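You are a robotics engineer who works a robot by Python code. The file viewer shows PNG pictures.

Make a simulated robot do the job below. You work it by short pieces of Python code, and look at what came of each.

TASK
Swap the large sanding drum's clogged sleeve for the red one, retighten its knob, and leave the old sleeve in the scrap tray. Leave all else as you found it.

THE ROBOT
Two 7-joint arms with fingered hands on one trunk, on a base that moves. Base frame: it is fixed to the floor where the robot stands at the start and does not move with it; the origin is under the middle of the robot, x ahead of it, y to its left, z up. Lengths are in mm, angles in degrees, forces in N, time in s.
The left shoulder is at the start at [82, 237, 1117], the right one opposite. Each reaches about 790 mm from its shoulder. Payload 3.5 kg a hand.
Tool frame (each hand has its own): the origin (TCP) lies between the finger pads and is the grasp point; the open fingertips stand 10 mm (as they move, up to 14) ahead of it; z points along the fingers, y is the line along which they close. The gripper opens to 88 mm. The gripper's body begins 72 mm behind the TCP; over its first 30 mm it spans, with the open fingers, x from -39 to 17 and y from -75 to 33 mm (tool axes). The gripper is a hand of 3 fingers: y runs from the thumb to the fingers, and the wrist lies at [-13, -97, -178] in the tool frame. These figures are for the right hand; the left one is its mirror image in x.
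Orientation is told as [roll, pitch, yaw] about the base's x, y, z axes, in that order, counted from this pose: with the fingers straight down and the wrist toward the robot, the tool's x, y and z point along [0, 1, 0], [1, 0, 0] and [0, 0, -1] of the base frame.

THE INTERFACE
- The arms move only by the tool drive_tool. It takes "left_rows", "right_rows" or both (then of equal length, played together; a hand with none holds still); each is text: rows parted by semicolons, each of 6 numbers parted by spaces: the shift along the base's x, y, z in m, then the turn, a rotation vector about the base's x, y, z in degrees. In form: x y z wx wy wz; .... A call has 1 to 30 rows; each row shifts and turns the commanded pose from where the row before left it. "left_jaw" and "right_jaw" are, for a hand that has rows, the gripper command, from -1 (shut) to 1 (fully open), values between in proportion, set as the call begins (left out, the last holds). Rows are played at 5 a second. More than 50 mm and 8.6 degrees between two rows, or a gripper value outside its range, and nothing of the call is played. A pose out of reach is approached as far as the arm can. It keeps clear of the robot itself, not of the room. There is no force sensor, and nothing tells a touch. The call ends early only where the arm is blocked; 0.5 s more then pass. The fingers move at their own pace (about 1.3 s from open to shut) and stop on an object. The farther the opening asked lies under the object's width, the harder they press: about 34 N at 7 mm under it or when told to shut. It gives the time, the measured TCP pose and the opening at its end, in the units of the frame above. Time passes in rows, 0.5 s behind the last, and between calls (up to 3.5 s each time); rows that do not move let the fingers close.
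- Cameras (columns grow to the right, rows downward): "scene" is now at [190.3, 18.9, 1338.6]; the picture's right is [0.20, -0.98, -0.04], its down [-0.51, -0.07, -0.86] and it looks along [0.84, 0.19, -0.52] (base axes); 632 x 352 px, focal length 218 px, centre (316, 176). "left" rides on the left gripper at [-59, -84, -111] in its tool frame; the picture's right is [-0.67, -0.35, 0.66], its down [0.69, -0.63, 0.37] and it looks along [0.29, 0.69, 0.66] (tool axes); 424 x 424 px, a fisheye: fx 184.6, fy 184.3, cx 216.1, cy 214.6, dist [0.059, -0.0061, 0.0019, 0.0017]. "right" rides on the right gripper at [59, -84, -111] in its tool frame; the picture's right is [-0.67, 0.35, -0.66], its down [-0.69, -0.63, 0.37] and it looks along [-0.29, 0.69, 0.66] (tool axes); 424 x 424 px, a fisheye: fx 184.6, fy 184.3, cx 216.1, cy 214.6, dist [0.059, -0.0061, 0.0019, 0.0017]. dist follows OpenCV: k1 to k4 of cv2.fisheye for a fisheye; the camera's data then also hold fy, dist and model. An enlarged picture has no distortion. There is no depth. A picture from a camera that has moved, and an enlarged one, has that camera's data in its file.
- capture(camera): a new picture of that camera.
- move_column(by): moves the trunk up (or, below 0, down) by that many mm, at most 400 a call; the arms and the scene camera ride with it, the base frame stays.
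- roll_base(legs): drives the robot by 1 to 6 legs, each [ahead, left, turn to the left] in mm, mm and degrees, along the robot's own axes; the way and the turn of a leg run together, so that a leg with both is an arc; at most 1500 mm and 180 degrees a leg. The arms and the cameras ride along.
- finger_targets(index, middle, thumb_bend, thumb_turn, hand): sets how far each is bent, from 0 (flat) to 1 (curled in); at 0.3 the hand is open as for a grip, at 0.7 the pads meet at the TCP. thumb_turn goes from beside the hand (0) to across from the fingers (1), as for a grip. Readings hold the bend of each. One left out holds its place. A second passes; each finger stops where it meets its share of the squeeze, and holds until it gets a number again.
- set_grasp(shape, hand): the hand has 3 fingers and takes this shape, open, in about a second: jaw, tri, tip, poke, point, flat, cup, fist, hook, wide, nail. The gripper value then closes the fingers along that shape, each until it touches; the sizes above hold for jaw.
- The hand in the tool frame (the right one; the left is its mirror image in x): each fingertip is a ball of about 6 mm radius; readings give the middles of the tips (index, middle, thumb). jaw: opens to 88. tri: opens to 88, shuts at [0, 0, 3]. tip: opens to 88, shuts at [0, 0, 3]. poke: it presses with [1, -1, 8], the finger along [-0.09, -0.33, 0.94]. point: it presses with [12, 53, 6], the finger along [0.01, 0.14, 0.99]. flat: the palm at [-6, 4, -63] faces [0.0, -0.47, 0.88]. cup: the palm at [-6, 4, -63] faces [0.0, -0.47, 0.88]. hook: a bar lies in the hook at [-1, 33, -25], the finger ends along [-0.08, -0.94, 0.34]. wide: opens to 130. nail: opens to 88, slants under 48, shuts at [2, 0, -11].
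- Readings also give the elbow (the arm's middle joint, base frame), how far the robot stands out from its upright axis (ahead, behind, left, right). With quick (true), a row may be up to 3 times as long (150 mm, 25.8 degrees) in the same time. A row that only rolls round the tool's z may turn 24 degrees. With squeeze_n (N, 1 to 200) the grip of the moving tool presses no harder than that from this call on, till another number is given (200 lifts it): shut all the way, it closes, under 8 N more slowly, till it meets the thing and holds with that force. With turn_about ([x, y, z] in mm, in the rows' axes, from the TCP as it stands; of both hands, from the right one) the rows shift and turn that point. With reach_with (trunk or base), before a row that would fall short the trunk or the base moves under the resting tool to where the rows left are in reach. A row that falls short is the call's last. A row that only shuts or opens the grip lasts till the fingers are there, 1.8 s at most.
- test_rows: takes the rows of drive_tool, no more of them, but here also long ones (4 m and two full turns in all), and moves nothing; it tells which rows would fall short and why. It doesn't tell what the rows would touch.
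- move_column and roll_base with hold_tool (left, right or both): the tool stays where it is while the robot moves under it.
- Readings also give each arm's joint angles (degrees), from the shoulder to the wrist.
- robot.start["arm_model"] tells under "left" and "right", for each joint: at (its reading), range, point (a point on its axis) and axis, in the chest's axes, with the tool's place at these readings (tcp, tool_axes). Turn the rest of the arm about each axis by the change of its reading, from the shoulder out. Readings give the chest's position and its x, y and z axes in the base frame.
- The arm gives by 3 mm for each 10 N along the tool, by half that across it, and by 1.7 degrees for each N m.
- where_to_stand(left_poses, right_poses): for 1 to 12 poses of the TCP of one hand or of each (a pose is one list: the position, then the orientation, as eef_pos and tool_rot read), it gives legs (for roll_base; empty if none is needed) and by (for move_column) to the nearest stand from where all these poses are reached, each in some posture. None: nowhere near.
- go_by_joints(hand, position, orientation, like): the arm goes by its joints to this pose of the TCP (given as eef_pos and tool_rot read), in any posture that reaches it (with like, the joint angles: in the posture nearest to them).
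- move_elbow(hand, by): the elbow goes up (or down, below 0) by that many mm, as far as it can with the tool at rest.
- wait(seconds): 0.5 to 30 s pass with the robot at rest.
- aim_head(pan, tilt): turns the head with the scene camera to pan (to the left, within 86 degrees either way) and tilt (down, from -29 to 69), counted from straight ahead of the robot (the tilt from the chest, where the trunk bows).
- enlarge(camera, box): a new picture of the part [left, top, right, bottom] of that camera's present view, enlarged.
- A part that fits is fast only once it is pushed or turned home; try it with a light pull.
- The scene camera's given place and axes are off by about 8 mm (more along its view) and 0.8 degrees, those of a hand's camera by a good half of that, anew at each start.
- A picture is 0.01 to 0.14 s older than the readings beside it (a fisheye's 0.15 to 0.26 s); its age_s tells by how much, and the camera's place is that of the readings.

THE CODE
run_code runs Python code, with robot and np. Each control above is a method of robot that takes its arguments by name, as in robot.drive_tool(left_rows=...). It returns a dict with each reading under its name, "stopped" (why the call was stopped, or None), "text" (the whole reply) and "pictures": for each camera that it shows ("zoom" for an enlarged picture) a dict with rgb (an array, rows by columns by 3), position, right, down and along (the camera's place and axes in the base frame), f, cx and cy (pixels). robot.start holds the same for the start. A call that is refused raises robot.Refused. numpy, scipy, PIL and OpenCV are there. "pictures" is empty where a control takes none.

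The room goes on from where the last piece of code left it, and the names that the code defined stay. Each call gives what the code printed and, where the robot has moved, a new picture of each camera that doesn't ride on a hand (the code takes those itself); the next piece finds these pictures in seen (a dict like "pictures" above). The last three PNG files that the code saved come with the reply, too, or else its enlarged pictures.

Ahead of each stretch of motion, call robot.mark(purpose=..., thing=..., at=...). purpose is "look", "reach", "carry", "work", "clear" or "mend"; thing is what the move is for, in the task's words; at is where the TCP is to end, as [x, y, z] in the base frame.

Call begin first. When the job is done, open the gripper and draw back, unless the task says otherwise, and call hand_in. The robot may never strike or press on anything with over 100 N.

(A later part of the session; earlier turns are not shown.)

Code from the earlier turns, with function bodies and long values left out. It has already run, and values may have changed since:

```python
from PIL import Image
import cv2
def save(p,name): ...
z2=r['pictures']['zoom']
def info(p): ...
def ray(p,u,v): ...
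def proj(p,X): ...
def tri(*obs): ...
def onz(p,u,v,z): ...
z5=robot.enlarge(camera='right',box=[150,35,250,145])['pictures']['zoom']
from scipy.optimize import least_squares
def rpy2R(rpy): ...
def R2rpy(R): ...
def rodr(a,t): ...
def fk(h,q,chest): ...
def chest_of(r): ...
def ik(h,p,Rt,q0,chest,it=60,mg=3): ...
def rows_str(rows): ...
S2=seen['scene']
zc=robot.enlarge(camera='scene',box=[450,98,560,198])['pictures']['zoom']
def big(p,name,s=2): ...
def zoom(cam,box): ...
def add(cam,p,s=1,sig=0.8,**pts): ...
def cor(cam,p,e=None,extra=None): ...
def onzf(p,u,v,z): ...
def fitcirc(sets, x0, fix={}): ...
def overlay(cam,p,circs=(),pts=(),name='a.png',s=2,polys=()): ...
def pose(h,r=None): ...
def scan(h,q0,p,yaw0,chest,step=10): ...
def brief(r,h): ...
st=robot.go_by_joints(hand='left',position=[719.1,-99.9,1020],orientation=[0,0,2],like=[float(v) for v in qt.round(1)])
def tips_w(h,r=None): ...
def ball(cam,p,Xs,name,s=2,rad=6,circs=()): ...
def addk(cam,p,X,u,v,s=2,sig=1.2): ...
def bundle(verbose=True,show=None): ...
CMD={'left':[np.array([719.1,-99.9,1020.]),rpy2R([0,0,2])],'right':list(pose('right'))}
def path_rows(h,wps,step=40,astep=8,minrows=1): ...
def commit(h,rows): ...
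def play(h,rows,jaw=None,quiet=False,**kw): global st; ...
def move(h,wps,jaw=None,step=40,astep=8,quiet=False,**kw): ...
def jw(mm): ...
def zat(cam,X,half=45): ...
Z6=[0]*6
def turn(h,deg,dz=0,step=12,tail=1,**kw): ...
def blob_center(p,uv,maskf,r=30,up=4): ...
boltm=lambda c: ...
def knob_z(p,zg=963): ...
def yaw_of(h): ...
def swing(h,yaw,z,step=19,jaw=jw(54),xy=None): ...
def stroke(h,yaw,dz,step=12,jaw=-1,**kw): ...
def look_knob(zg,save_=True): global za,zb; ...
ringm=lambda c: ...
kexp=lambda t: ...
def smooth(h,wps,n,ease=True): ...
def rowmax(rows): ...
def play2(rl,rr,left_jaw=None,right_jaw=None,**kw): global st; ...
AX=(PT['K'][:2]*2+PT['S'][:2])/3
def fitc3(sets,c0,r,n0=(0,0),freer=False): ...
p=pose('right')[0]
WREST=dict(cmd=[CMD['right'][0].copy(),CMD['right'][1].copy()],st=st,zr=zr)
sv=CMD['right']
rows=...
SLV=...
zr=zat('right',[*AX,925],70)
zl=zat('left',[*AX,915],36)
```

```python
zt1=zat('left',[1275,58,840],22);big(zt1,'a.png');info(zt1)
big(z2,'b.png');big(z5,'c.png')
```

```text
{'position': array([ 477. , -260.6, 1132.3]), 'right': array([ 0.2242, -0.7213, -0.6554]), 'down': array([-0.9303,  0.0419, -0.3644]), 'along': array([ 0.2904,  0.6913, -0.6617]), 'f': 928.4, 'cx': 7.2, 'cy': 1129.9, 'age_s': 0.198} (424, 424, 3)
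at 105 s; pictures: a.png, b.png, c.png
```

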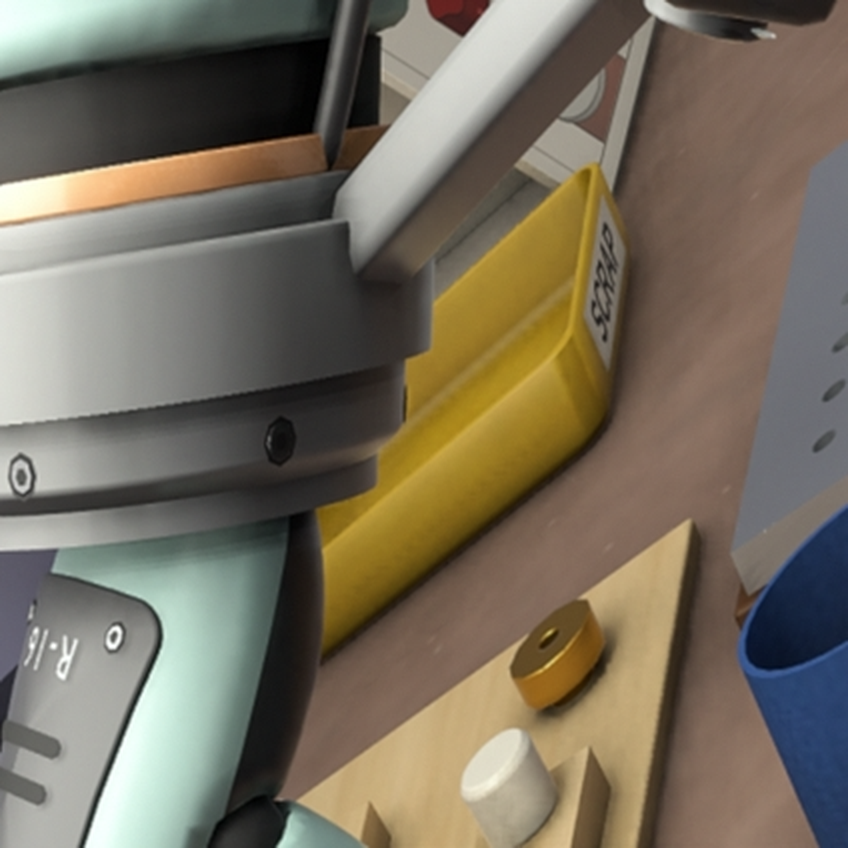

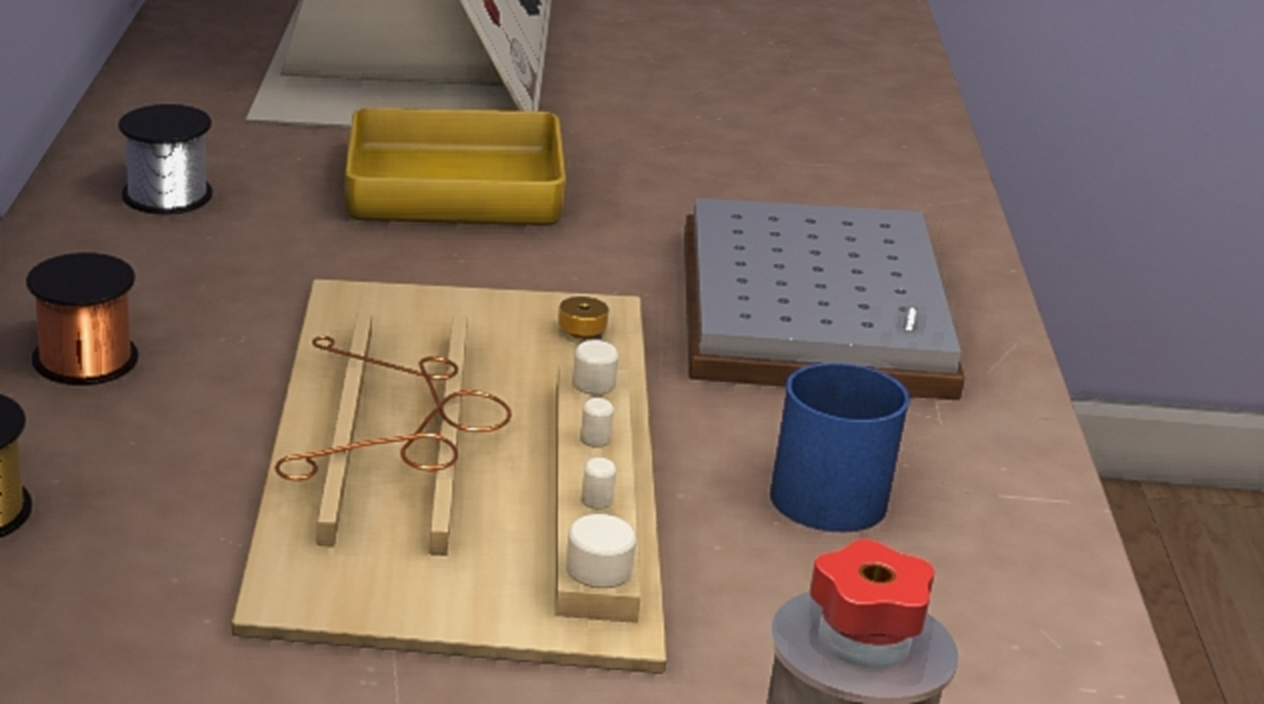

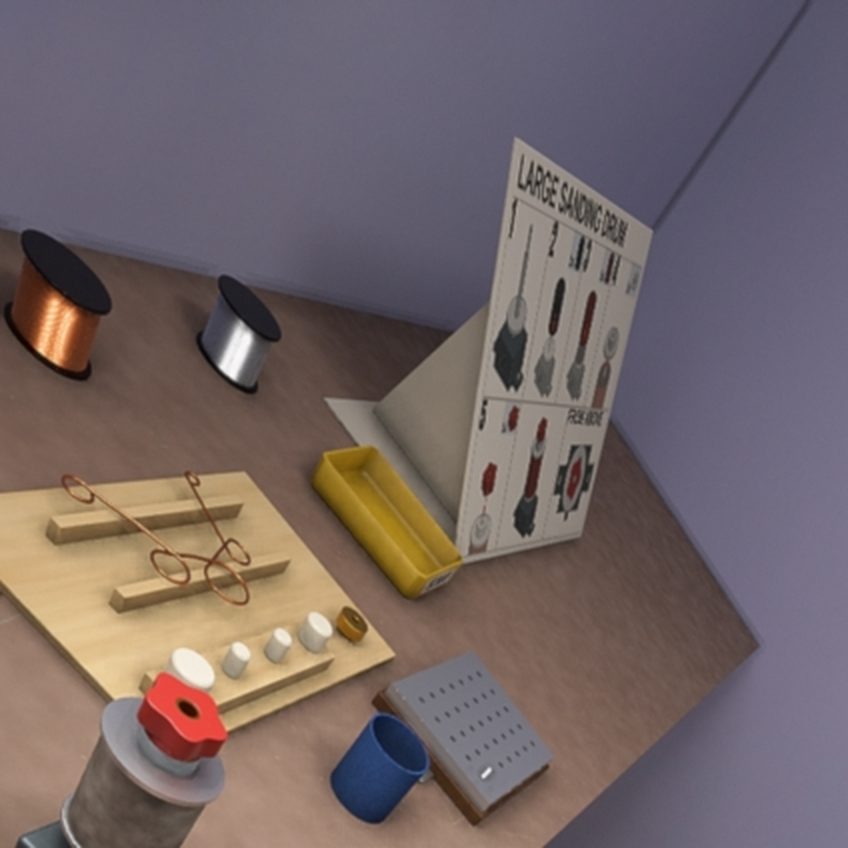

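```python
s2=cor('scene',z2);r5=cor('right',z5);l1=cor('left',zt1);sS=cor('scene',S2);sc=cor('scene',zc)
print('near-x front',tri((s2,566/2,181/2),(r5,420/2,580/2),(l1,572/2,352/2)))
print('far-x front',tri((s2,558/2,113/2),(r5,463/2,560/2),(l1,598/2,162/2)))
print('near-x back',tri((s2,345/2,176/2),(r5,322/2,450/2)))
print('far-x back',tri((s2,355/2,109/2),(r5,373/2,446/2)))
for z in (845,850):print(z,[onz(s2,u/2,v/2,z) for u,v in ((566,181),(558,113),(345,176),(355,109))],[onz(sS,u,v,z) for u,v in ((426,201),(454,196),(404,176),(426,172))])
print('bottom near edge',onz(s2,350/2,218/2,821),onz(s2,560/2,223/2,821))
print('card',tri((r5,515/2,137/2),(sc,150,53)),tri((r5,455/2,561/2),(sc,146,349)),tri((r5,653/2,230/2),(sc,494,14)),onz(s2,248/2,120/2,821),onz(s2,535/2,112/2,821))
print('blue',onz(s2,847/2,392/2,881),'block',onz(s2,695/2,200/2,845),onz(s2,960/2,352/2,845))
```

```text
near-x front (array([1251.5,  -13.4,  849.9]), [2.5, 1.5, 1.6])
far-x front (array([1357.4,   -8.3,  850.9]), [0.8, 1.2, 1.4])
near-x back (array([1246. ,  114.9,  853.7]), [1.2, 1.2])
far-x back (array([1352.8,  119.1,  851.4]), [0.2, 0.2])
845 [array([1268.4,  -14.4,  845. ]), array([1373.3,   -9.2,  845. ]), array([1262.2,  116.5,  845. ]), array([1367.9,  120.4,  845. ])] [array([1249. ,   -7.4,  845. ]), array([1357.4,   -7.6,  845. ]), array([1253.7,  123.6,  845. ]), array([1351.3,  128. ,  845. ])]
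850 [array([1257.3,  -14.1,  850. ]), array([1361.1,   -8.9,  850. ]), array([1251.1,  115.5,  850. ]), array([1355.7,  119.4,  850. ])] [array([1243.8,  -11.5,  850. ]), array([1351. ,  -11.7,  850. ]), array([1248.5,  118.1,  850. ]), array([1345.1,  122.5,  850. ])]
bottom near edge [1254.1  112.3  821. ] [1260.6  -12.7  821. ]
card (array([1392.1,  149.3, 1076. ]), [12.2, 12.2]) (array([1384.6,    2.3,  830.6]), [3.9, 3.9]) (array([1805.3,  137.1, 1087.2]), [3.4, 3.4]) [1400.   195.6  821. ] [1432.1    4.6  821. ]
blue [ 974.  -134.9  881. ] block [1249.3  -87.7  845. ] [1083.2 -206.1  845. ]
at 105 s; pictures: none, as the robot has not moved
```

```python
CMD['right'][0]=CMD['right'][0].copy()
rows=[[0,0,.008,0,0,0],[0,0,.014,0,0,0],[0,0,.016,0,0,0],[0,0,.018,0,0,0],[0,0,.018,0,0,0]]
sv=CMD['right'];commit('right',rows)
rows+=smooth('right',[([760,-97,1022],[0,0,124]),([1000,-45,1010],[0,0,90]),([1250,25,960],[0,0,61]),([1296,37,915],[0,0,58],1.6)],19)+[Z6];CMD['right']=sv
print(len(rows),rowmax(rows))
t=robot.test_rows(right_rows=rows_str(rows+[[0,0,-.045,0,0,0]]))['text'];print(t)
if t.startswith('every'):
    robot.mark(purpose='carry',thing='old sleeve',at=[1295,35,872])
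    play('right',rows,jaw=-1,squeeze_n=10)
    p=pose('right')[0]
    zr=zat('right',p+[0,0,-45],85);ball('right',zr,[],'a.png')
    zs=zat('scene',p+[0,0,-45],32);ball('scene',zs,[],'b.png')
    zl=zat('left',[*AX,915],36);ball('left',zl,[],'c.png')
```

```text
25 (np.float64(40.8), np.float64(5.3))
every row is in reach
right fingertips at the last pose, as now bent (base frame): [[1304.0, 61.0, 868.0], [1318.0, 53.0, 868.0], [1279.0, 9.0, 868.0]]
right t 110.5 pos [1295.5, 34.9, 916.9] rot [-0.1, 0.1, 58.0] w 43.2 err [-0.5 -2.1  1.9] [-0.1 -0.   0. ] stopped None []
   tips [[5.8, 26.7, 4.1], [-8.8, 26.7, 3.7], [-0.1, -32.0, 2.3]] q [71.1, 81.3, -66.2, 65.7, -123.7, 61.6, -154.5] elbow [1228.4, -341.9, 1128.8]
at 111 s; pictures: scene, a.png, b.png, c.png
```

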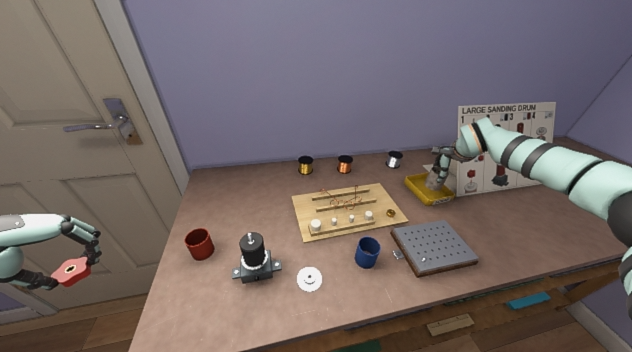

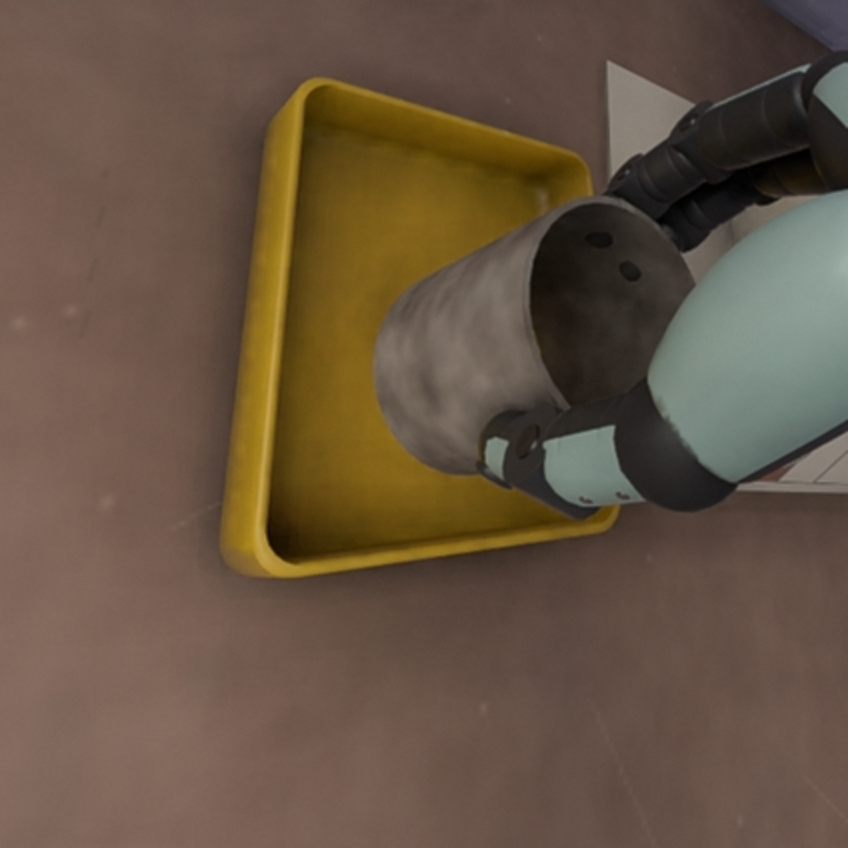

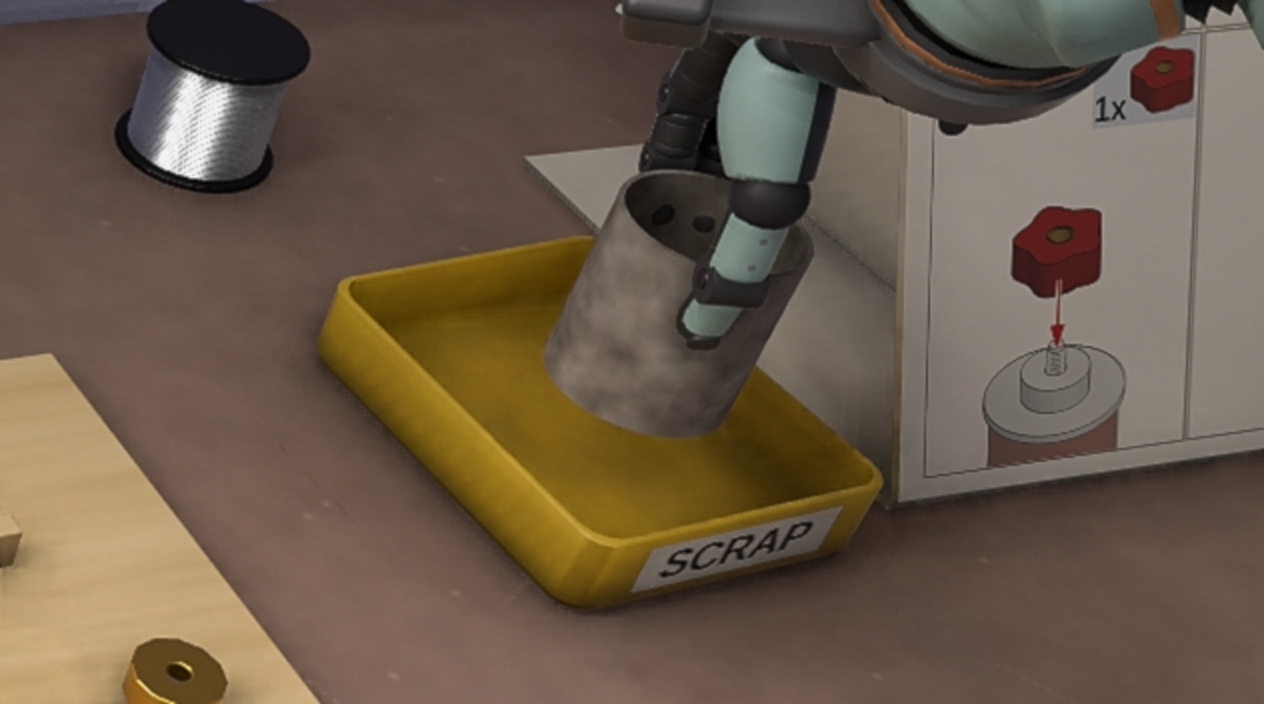

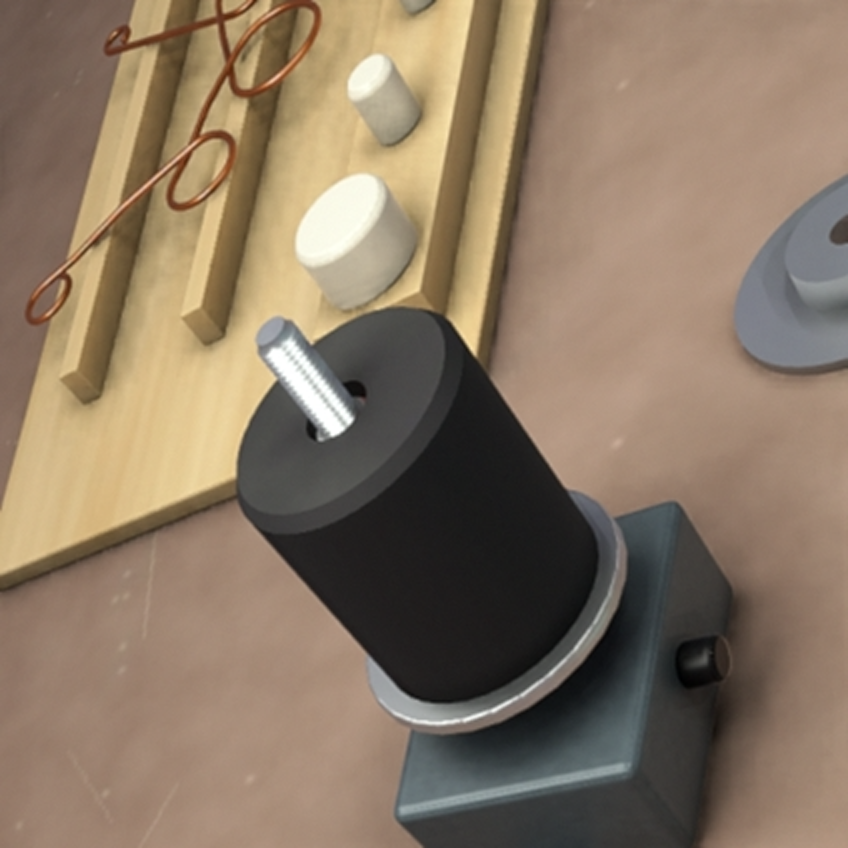

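```python
bt=fitc3([('right',zr,2,[(400,297),(380,335),(374,372),(385,420),(415,458),(455,474)]),('scene',zs,2,[(545,358),(560,390),(610,421),(670,437),(715,431)])],p+[0,0,-48],25.7);print('bottom',bt)
tp_=fitc3([('right',zr,2,[(600,196),(555,213),(530,260),(527,320),(545,378),(660,226),(692,275)]),('scene',zs,2,[(621,195),(650,172),(690,172),(635,232),(680,264),(812,245),(800,275)])],p+[0,0,12],25.7);print('top',tp_)
rr_=cor('right',zr);ss_=cor('scene',zs)
print(tri((rr_,272/2,574/2),(ss_,600/2,546/2)),tri((rr_,308/2,78/2),(ss_,340/2,280/2)),onz(ss_,882/2,478/2,850))
```

```text
bottom (array([1294.9 ,   32.43,  866.14]), array([2.9, 1.3]), array([], dtype=float64), 'rms', 0.26, 'sd', array([0.29, 0.25, 0.7 ]), array([1.6, 1.5]))
top (array([1298.87,   34.31,  923.16]), array([-0.1, -2.4]), array([], dtype=float64), 'rms', 0.18, 'sd', array([0.43, 0.35, 0.43]), array([0.5, 0.5]))
(array([1258.3,  -11.1,  847.1]), [0.5, 0.5]) (array([1249.4,  111.4,  852.8]), [0.8, 0.8]) [1359.4   -6.7  850. ]
at 111 s; pictures: none, as the robot has not moved
```

```python
move('right',[([1298,41,898],None,1),([1299,43,882],None,1),([1299,43,875],None,1),([1299,43,872.5],None,1),(None,None,1)])
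p=pose('right')[0]
zr=zat('right',p+[0,0,-30],75);ball('right',zr,[],'a.png')
zs=zat('scene',p+[0,0,-20],25);ball('scene',zs,[],'b.png',circs=[[p[0],p[1]-2,823,25.7]])
```

```text
right t 111.9 pos [1299.3, 41.7, 873.2] rot [-0.1, 0.3, 58.1] w 43.2 err [ 0.3 -1.3  0.7] [-0.3  0.1  0.1] stopped None []
   tips [[6.3, 26.4, 2.8], [-10.5, 26.9, 3.3], [-0.1, -32.0, 2.3]] q [67.7, 77.2, -66.3, 61.3, -123.4, 56.3, -152.9] elbow [1222.1, -330.1, 1108.6]
at 112 s; pictures: scene, a.png, b.png
```

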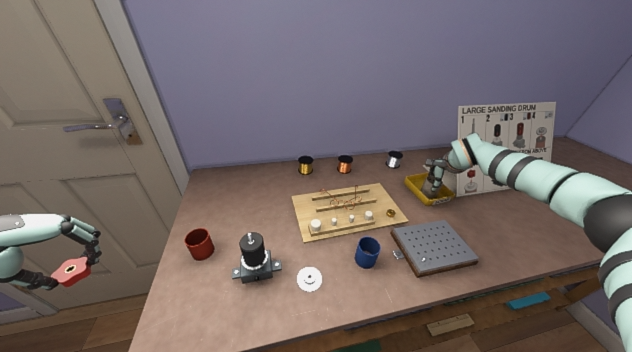

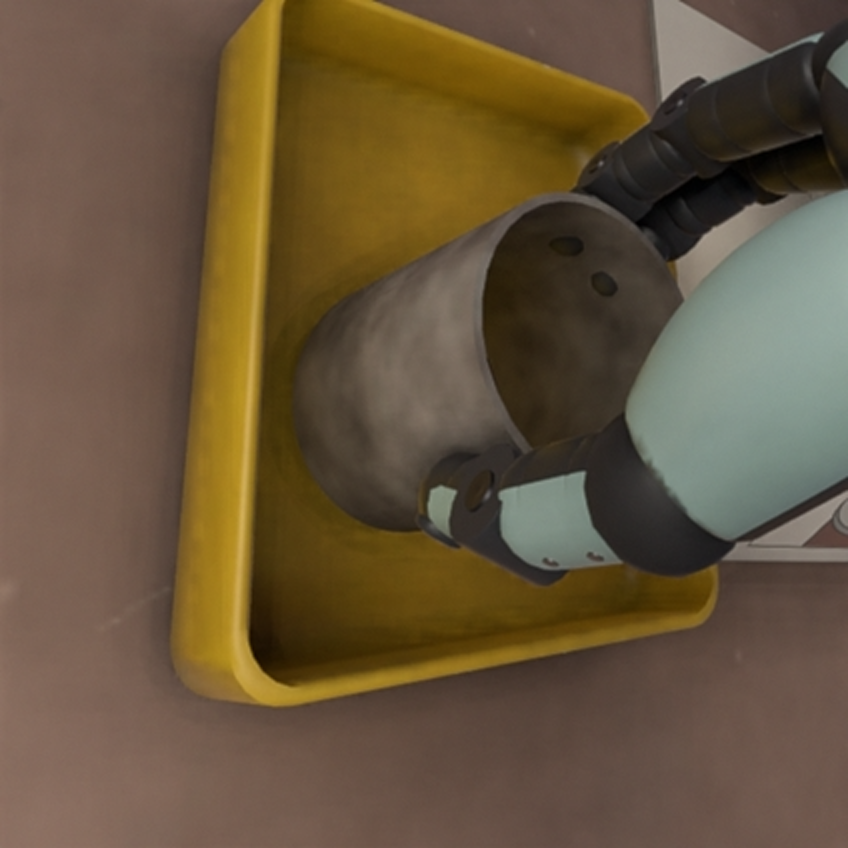

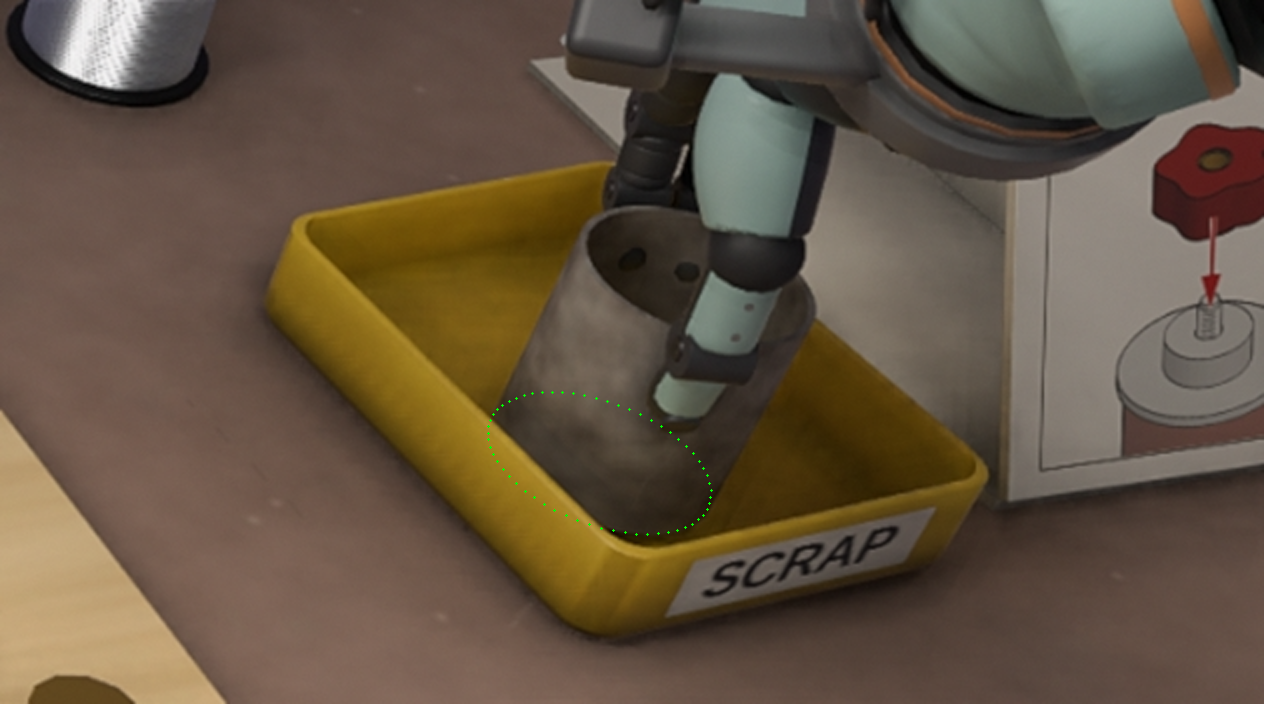

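```python
robot.mark(purpose='clear',thing='old sleeve',at=[1299,42,915])
play('right',[Z6,Z6,Z6,[0,0,.012,0,0,0],[0,0,.028,0,0,0]],jaw=jw(74),quiet=True)
rows=smooth('right',[([1270,30,960],[0,0,61]),([1000,-20,1012],[0,0,88]),([730,-15,1010],[0,0,118]),([610,-19,960],[0,0,127],1.1),([593.4,-20.3,915],[0,0,128],1.5),([593.4,-20.3,867.5],[0,0,128],2)],26)+[Z6]
print(rowmax(rows));t=robot.test_rows(right_rows=rows_str(rows))['text'];print(t)
if t.startswith('every'):
    robot.mark(purpose='reach',thing='red sleeve',at=[592,-22,868.5])
    play('right',rows)
    RC=np.array([592.8,-21.6])
    zr=zat('right',[*RC,862],70);ball('right',zr,tips_w('right'),'a.png',circs=[[*RC,880.7,25.7],[*RC,820.7,25.7]])
    zs=zat('scene',[*RC,862],25);ball('scene',zs,tips_w('right'),'b.png',circs=[[*RC,880.7,25.7],[*RC,820.7,25.7]])
```

```text
right t 114.5 pos [1297.5, 40.6, 914.3] rot [-0.1, 0.2, 58.1] w 74.2 err [-1.5 -2.4  1.8] [-0.2  0.   0.1] stopped None []
(np.float64(40.3), np.float64(4.5))
every row is in reach
right fingertips at the last pose, as now bent (base frame): [[562.0, 8.0, 866.0], [573.0, 17.0, 866.0], [619.0, -57.0, 867.0]]
right t 120.7 pos [591.6, -22.5, 868.3] rot [0.0, 0.1, 127.8] w 74.2 err [-1.8 -2.2  0.8] [-0.1 -0.1 -0.2] stopped None []
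   tips [[5.2, 42.6, 3.0], [-8.7, 43.1, 3.8], [0.3, -43.3, 1.5]] q [95.0, 17.1, -80.2, 73.1, -137.5, 62.9, -148.7] elbow [931.5, -193.4, 1094.2]
at 121 s; pictures: scene, a.png, b.png
```

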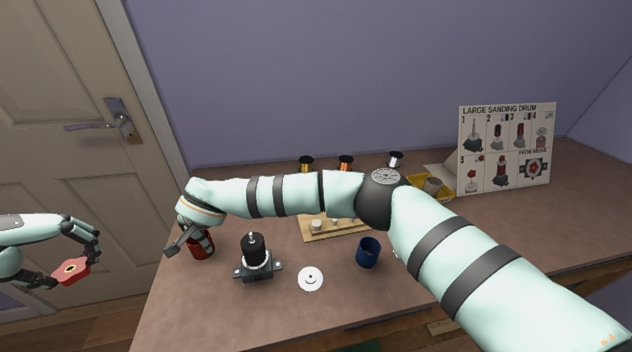

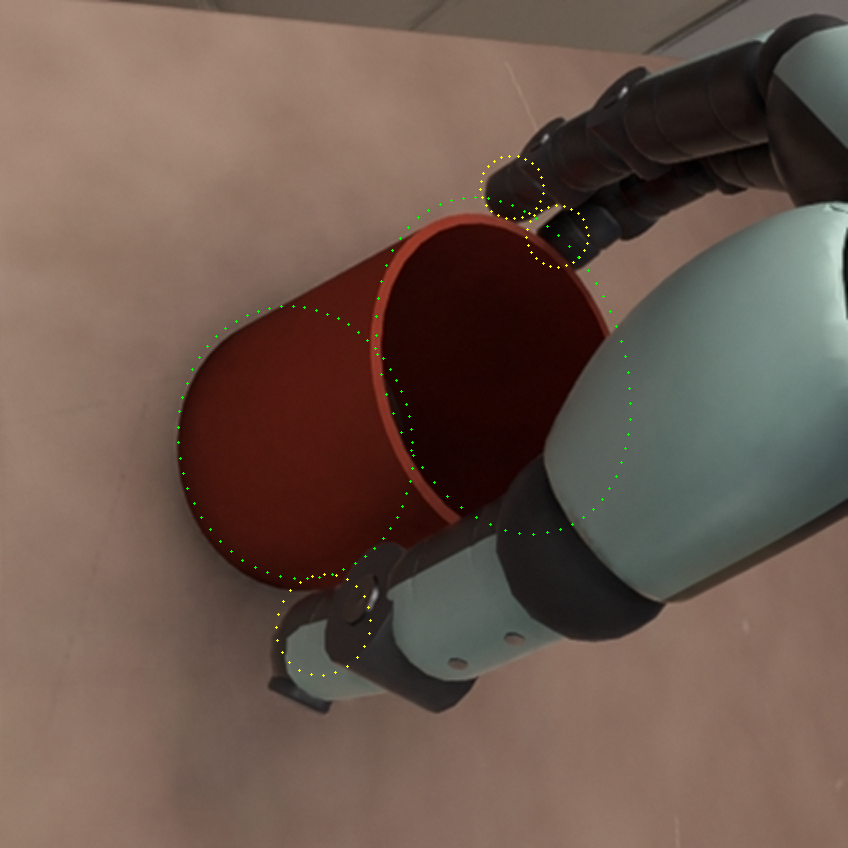

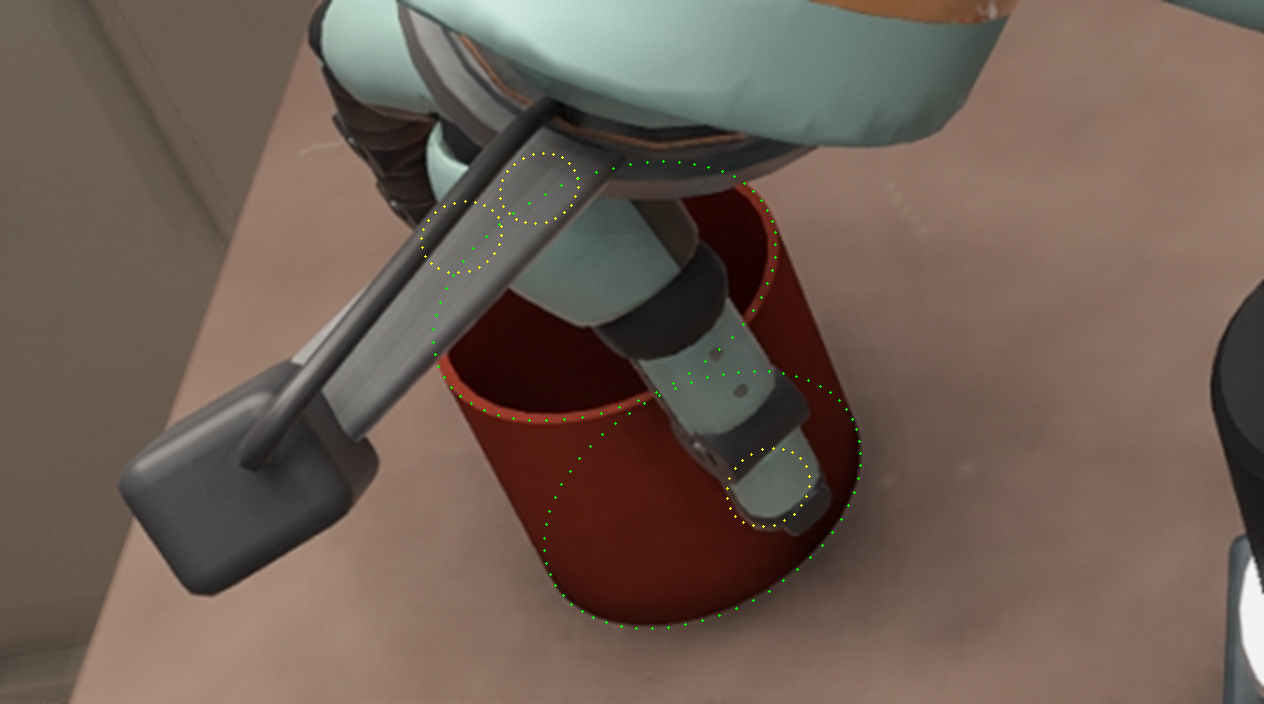

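```python
play('right',[Z6]*7,jaw=-1,squeeze_n=12)
RED0=dict(st=st,zr=zat('right',[*RC,862],70))
if st['right_width']<50 and st['right_width']>36:
    robot.mark(purpose='carry',thing='red sleeve',at=[719,-102,921])
    rows=[[0,0,.005,0,0,0],[0,0,.012,0,0,0]];sv=CMD['right'];commit('right',rows)
    rows+=smooth('right',[([597,-22,940],None),([630,-43,1008],None),([690,-81,1026],[0,0,130]),([721.3,-99.9,1018],[0,0,130],1.5)],11)+[Z6]*2;CMD['right']=sv
    print(rowmax(rows));play('right',rows)
    p=pose('right')[0]
    zr=zat('right',p+[0,0,-45],70);ball('right',zr,[],'a.png')
    zs=zat('scene',p+[0,0,-55],35);ball('scene',zs,[],'b.png')
    zl=zat('left',p+[0,0,-55],42);ball('left',zl,[],'c.png')
```

```text
right t 123.5 pos [591.7, -22.2, 868.3] rot [0.0, 0.1, 127.8] w 44.2 err [-1.7 -1.9  0.8] [-0.1 -0.1 -0.2] stopped None []
   tips [[6.1, 27.5, 4.3], [-9.4, 28.6, 3.2], [-0.1, -30.0, 2.6]] q [95.0, 17.1, -80.2, 73.0, -137.5, 62.9, -148.8] elbow [928.3, -194.8, 1094.4]
(np.float64(29.0), np.float64(0.9))
right t 126.6 pos [719.5, -102.9, 1019.1] rot [-0.1, -0.1, 129.8] w 43.8 err [-1.8 -3.   1.1] [ 0.1 -0.  -0.2] stopped None []
   tips [[6.1, 27.5, 4.3], [-9.4, 28.6, 3.2], [-0.1, -30.0, 2.6]] q [103.5, 49.5, -72.3, 113.3, -128.4, 77.2, -148.8] elbow [1075.1, -218.9, 1193.5]
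at 127 s; pictures: scene, a.png, b.png, c.png
```

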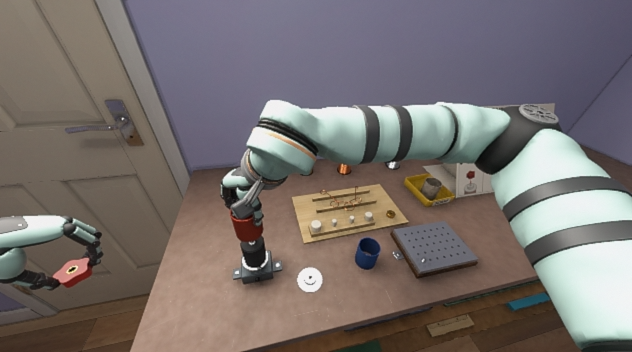

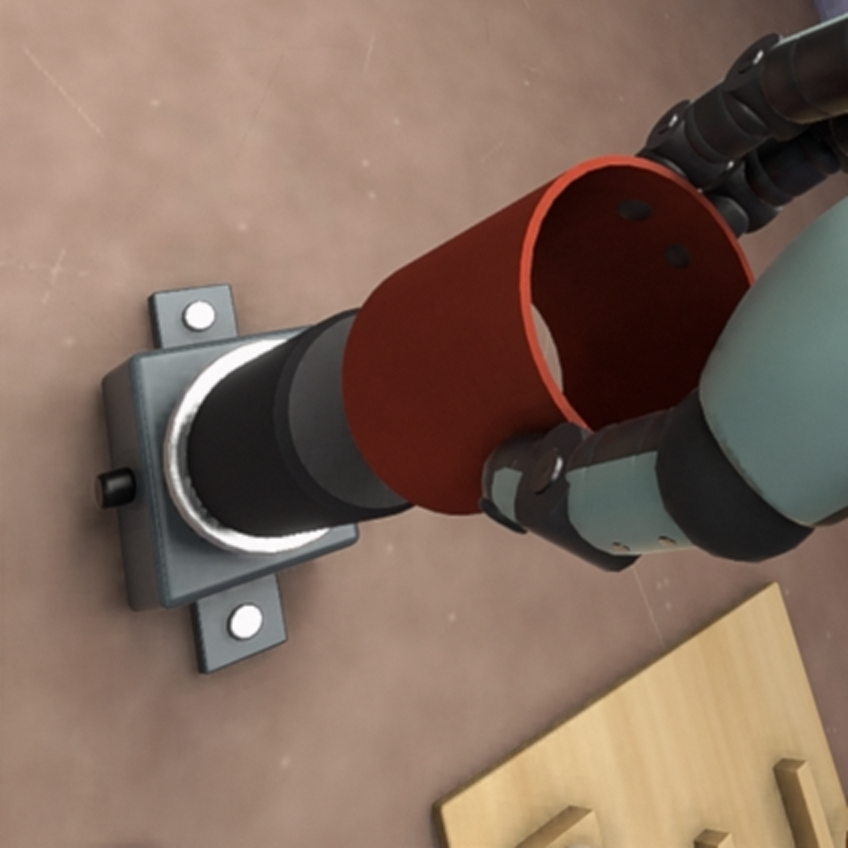

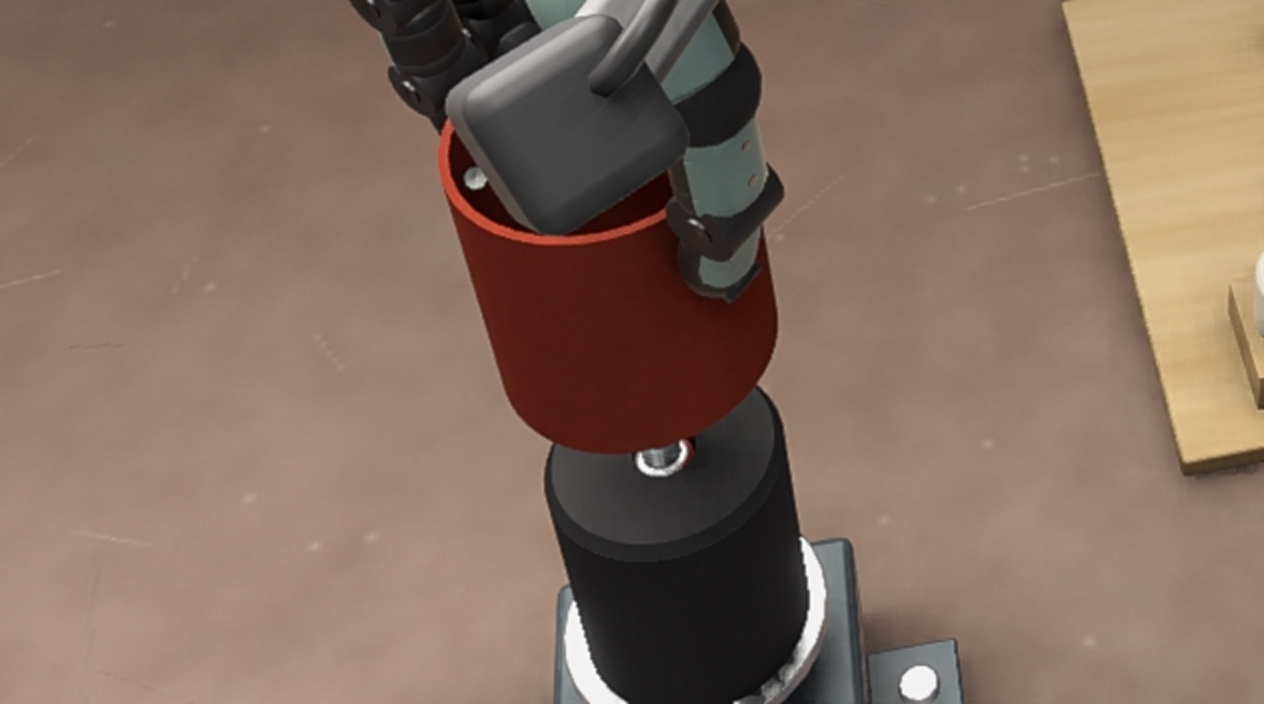

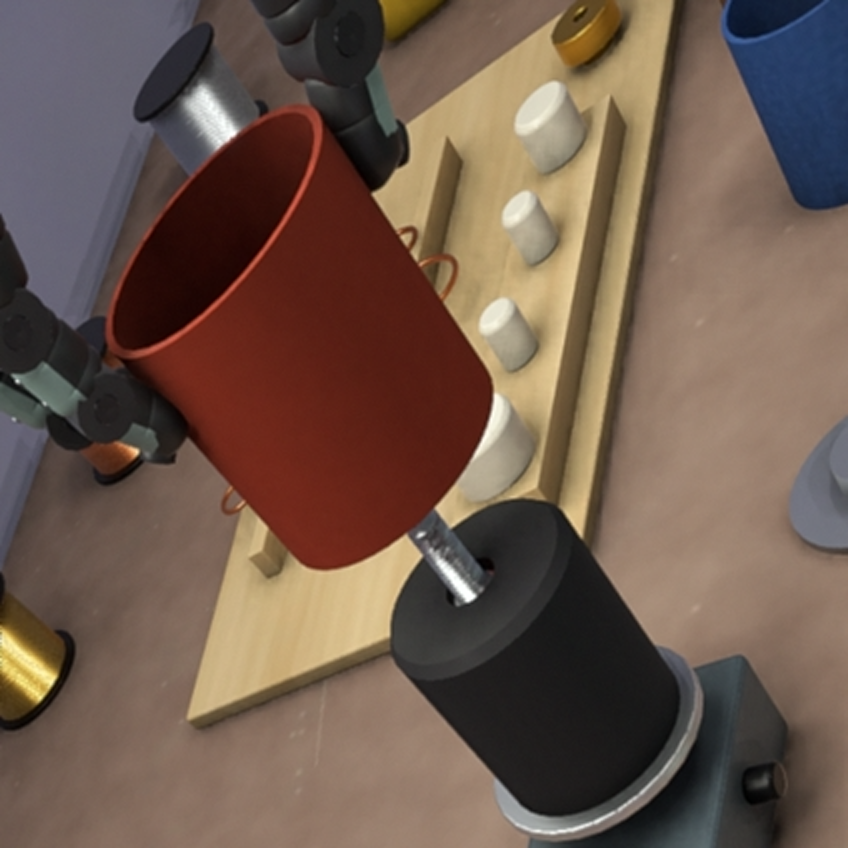

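```python
from scipy.ndimage import map_coordinates,gaussian_filter
from scipy.spatial import ConvexHull
def projN(q,X):
    d=X-q['position'];z=d@q['along']
    return np.c_[q['cx']+q['f']*(d@q['right'])/z,q['cy']+q['f']*(d@q['down'])/z]
def rims(x,prof,n=96):
    ax=np.array([np.tan(np.radians(x[3])),np.tan(np.radians(x[4])),1.]);ax/=np.linalg.norm(ax)
    a=np.cross([0,1,0],ax);a/=np.linalg.norm(a);b=np.cross(ax,a);t=np.linspace(0,2*np.pi,n,endpoint=False)
    return np.concatenate([x[:3]+h*ax+r*(np.outer(np.cos(t),a)+np.outer(np.sin(t),b)) for h,r in prof])
def hull_samples(U,step=4):
    H=U[ConvexHull(U).vertices];H=np.r_[H,H[:1]];s=np.r_[0,np.cumsum(np.linalg.norm(np.diff(H,axis=0),axis=1))]
    t=np.arange(0,s[-1],step);P=np.c_[np.interp(t,s,H[:,0]),np.interp(t,s,H[:,1])]
    T=np.roll(P,-1,0)-np.roll(P,1,0);T/=np.linalg.norm(T,axis=1)[:,None];N=np.c_[T[:,1],-T[:,0]]
    if ((P-P.mean(0))*N).sum()<0:N=-N
    return P,N
def fit_sil(views,x0,prof,feat,free=(0,1,2,3,4),rs=(10,5,3,3),thr=4,dr=True,show=None):
    x=np.r_[np.array(x0,float),0.];free=list(free)+([5] if dr else [])
    Q=[cor(c,p) for c,p in views];F=[gaussian_filter(feat(p['rgb'].astype(float)),0.6) for c,p in views]
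    pf=lambda x:[(h,r+x[5]) for h,r in prof]
    for R_ in rs:
        E=[]
        for q,f in zip(Q,F):
            P,N=hull_samples(projN(q,rims(x,pf(x))));s=np.arange(-R_,R_+.01,.25)
            G=P[:,None]+s[None,:,None]*N[:,None];ok=(G.min((1,2))>2)&(G[...,0].max(1)<f.shape[1]-2)&(G[...,1].max(1)<f.shape[0]-2)
            V=map_coordinates(f,[G[...,1]-.5,G[...,0]-.5],order=3,mode='nearest');g=-np.gradient(V,.25,axis=1);i=g.argmax(1)
            ok&=(g.max(1)>thr)&(i>0)&(i<len(s)-1);E.append((P+s[i][:,None]*N)[ok])
        def res(y):
            z=x.copy();z[free]=y;out=[]
            for q,e in zip(Q,E):
                eq=ConvexHull(projN(q,rims(z,pf(z)))).equations
                out.append((e@eq[:,:2].T+eq[:,2]).max(1)*np.linalg.norm(z[:3]-q['position'])/q['f'])
            return np.concatenate(out)
        s_=least_squares(res,x[free],loss='cauchy',f_scale=0.3,diff_step=None,x_scale=1.0);x[free]=s_.x
    if show:
        for (c,p),q,e,nm in zip(views,Q,E,show):
            im=cv2.resize(p['rgb'],None,fx=2,fy=2,interpolation=cv2.INTER_CUBIC)
            for u in e*2:cv2.circle(im,(int(u[0]),int(u[1])),2,(255,255,0),-1)
            for u in projN(q,rims(x,pf(x)))*2:cv2.circle(im,(int(u[0]),int(u[1])),1,(0,255,0),-1)
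            Image.fromarray(im).save(nm)
    return x.round(2),[len(e) for e in E],round(float(np.median(np.abs(s_.fun))),2)
redf=lambda c:200*(c[...,0]-c[...,1])/(c[...,0]+c[...,1]+15)
darkf=lambda c:-c.mean(-1)
V=[('right',zr),('scene',zs),('left',zl)]
sl=fit_sil(V,[720,-102,971,0,0],[(0,25.7),(60,25.7)],redf,thr=12,show=['a.png','b.png','c.png']);print('sleeve',sl)
dr_=fit_sil(V,[720.3,-101.3,873,0,0],[(0,21.7),(2,23.6),(58,23.6),(60,21.7)],darkf,free=(0,1,2),thr=12);print('drum',dr_)
for vv in ([V[0],V[2]],[V[1],V[2]]):
    print(fit_sil(vv,sl[0][:5],[(0,25.7),(60,25.7)],redf,thr=12)[0],fit_sil(vv,dr_[0][:5],[(0,21.7),(2,23.6),(58,23.6),(60,21.7)],darkf,free=(0,1,2),thr=12)[0])
```

```text
sleeve (array([ 720.75, -103.07,  969.87,   -0.27,   -0.56,   -0.05]), [100, 92, 139], 0.15)
drum (array([ 720.15, -101.97,  872.32,    0.  ,    0.  ,    0.25]), [67, 74, 111], 0.15)
[ 720.5  -103.24  968.93    2.53    1.57    0.03] [ 720.04 -102.08  872.43    0.      0.      0.28]
[ 720.75 -102.99  970.12   -0.35   -0.69   -0.04] [ 720.22 -101.9   872.42    0.      0.      0.25]
at 127 s; pictures: a.png, b.png, c.png
```

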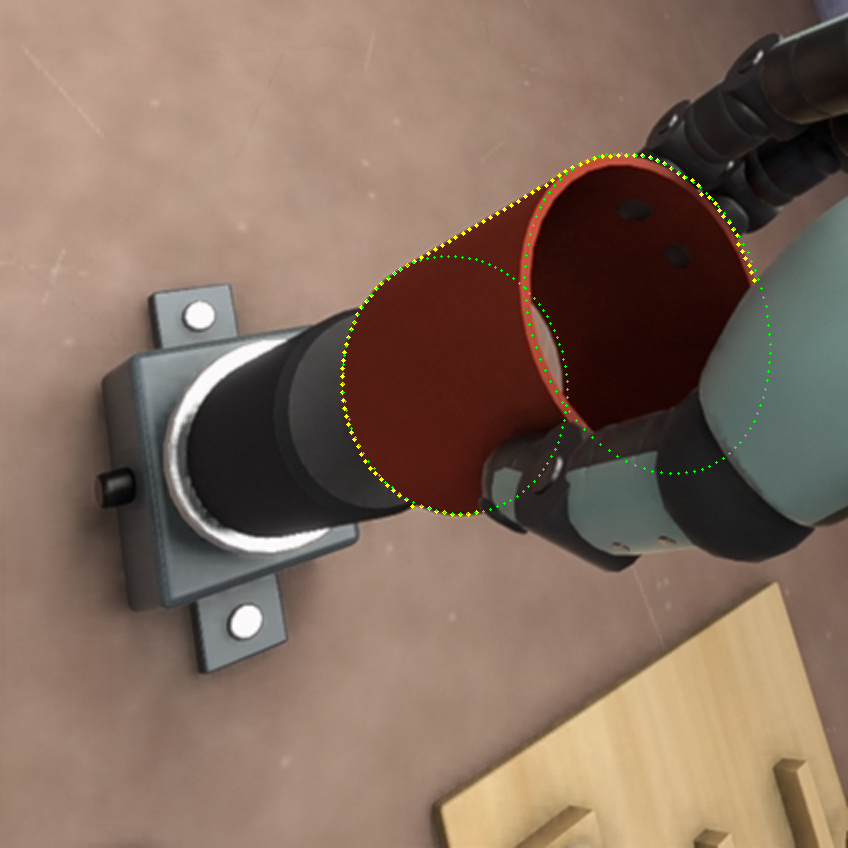

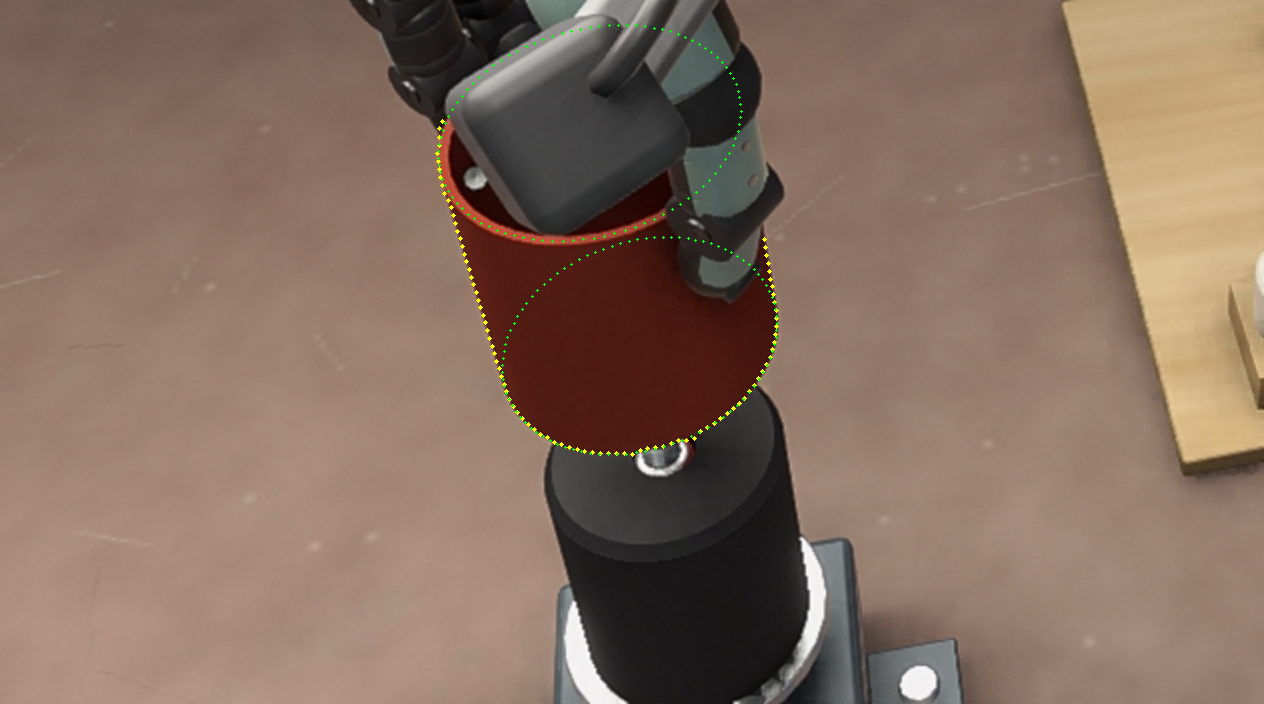

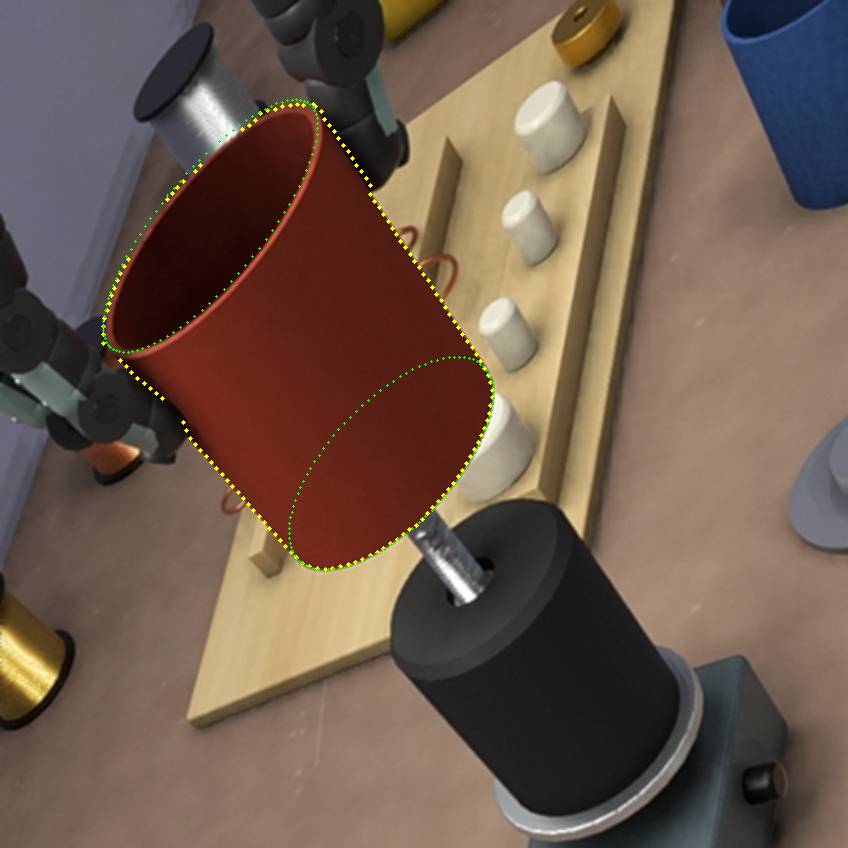

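```python
c=CMD['right'][0]
move('right',[(c+[-0.55,1.0,-20],None,1),(c+[-0.55,1.0,-34],None,1),(None,None,1)],quiet=True)
def sleeve_views(zb_):
    global zr,zs,zl,V
    zr=zat('right',[*AX,zb_+5],70);zs=zat('scene',[*AX,zb_],35);zl=zat('left',[*AX,zb_],40);V=[('right',zr),('scene',zs),('left',zl)]
sleeve_views(936)
sl=fit_sil(V,[720.2,-102,936,0,0],[(0,25.7),(59.3,25.7)],redf,thr=12,show=['a.png','b.png','c.png']);print('sleeve',sl)
dr_=fit_sil(V,[720.2,-102,872.4,0,0],[(0,21.7),(2,23.6),(58,23.6),(60,21.7)],darkf,free=(0,1,2),thr=12,rs=(4,3,3));print('drum',dr_)
print(fit_sil(V[1:],sl[0][:5],[(0,25.7),(59.3,25.7)],redf,thr=12)[0])
```

```text
right t 127.4 pos [719.8, -100.9, 985.7] rot [-0.1, 0.0, 129.8] w 44.1 err [-1.  -2.   1.7] [ 0.1 -0.1 -0.2] stopped None []
sleeve (array([ 720.14, -101.94,  934.15,    1.31,    0.34,   -0.14]), [91, 88, 71], 0.22)
drum (array([ 720.38, -102.36,  872.62,    0.  ,    0.  ,    0.16]), [51, 70, 89], 0.12)
[ 720.19 -102.08  934.47   -0.23   -0.3    -0.13]
at 127 s; pictures: scene, a.png, b.png, c.png
```

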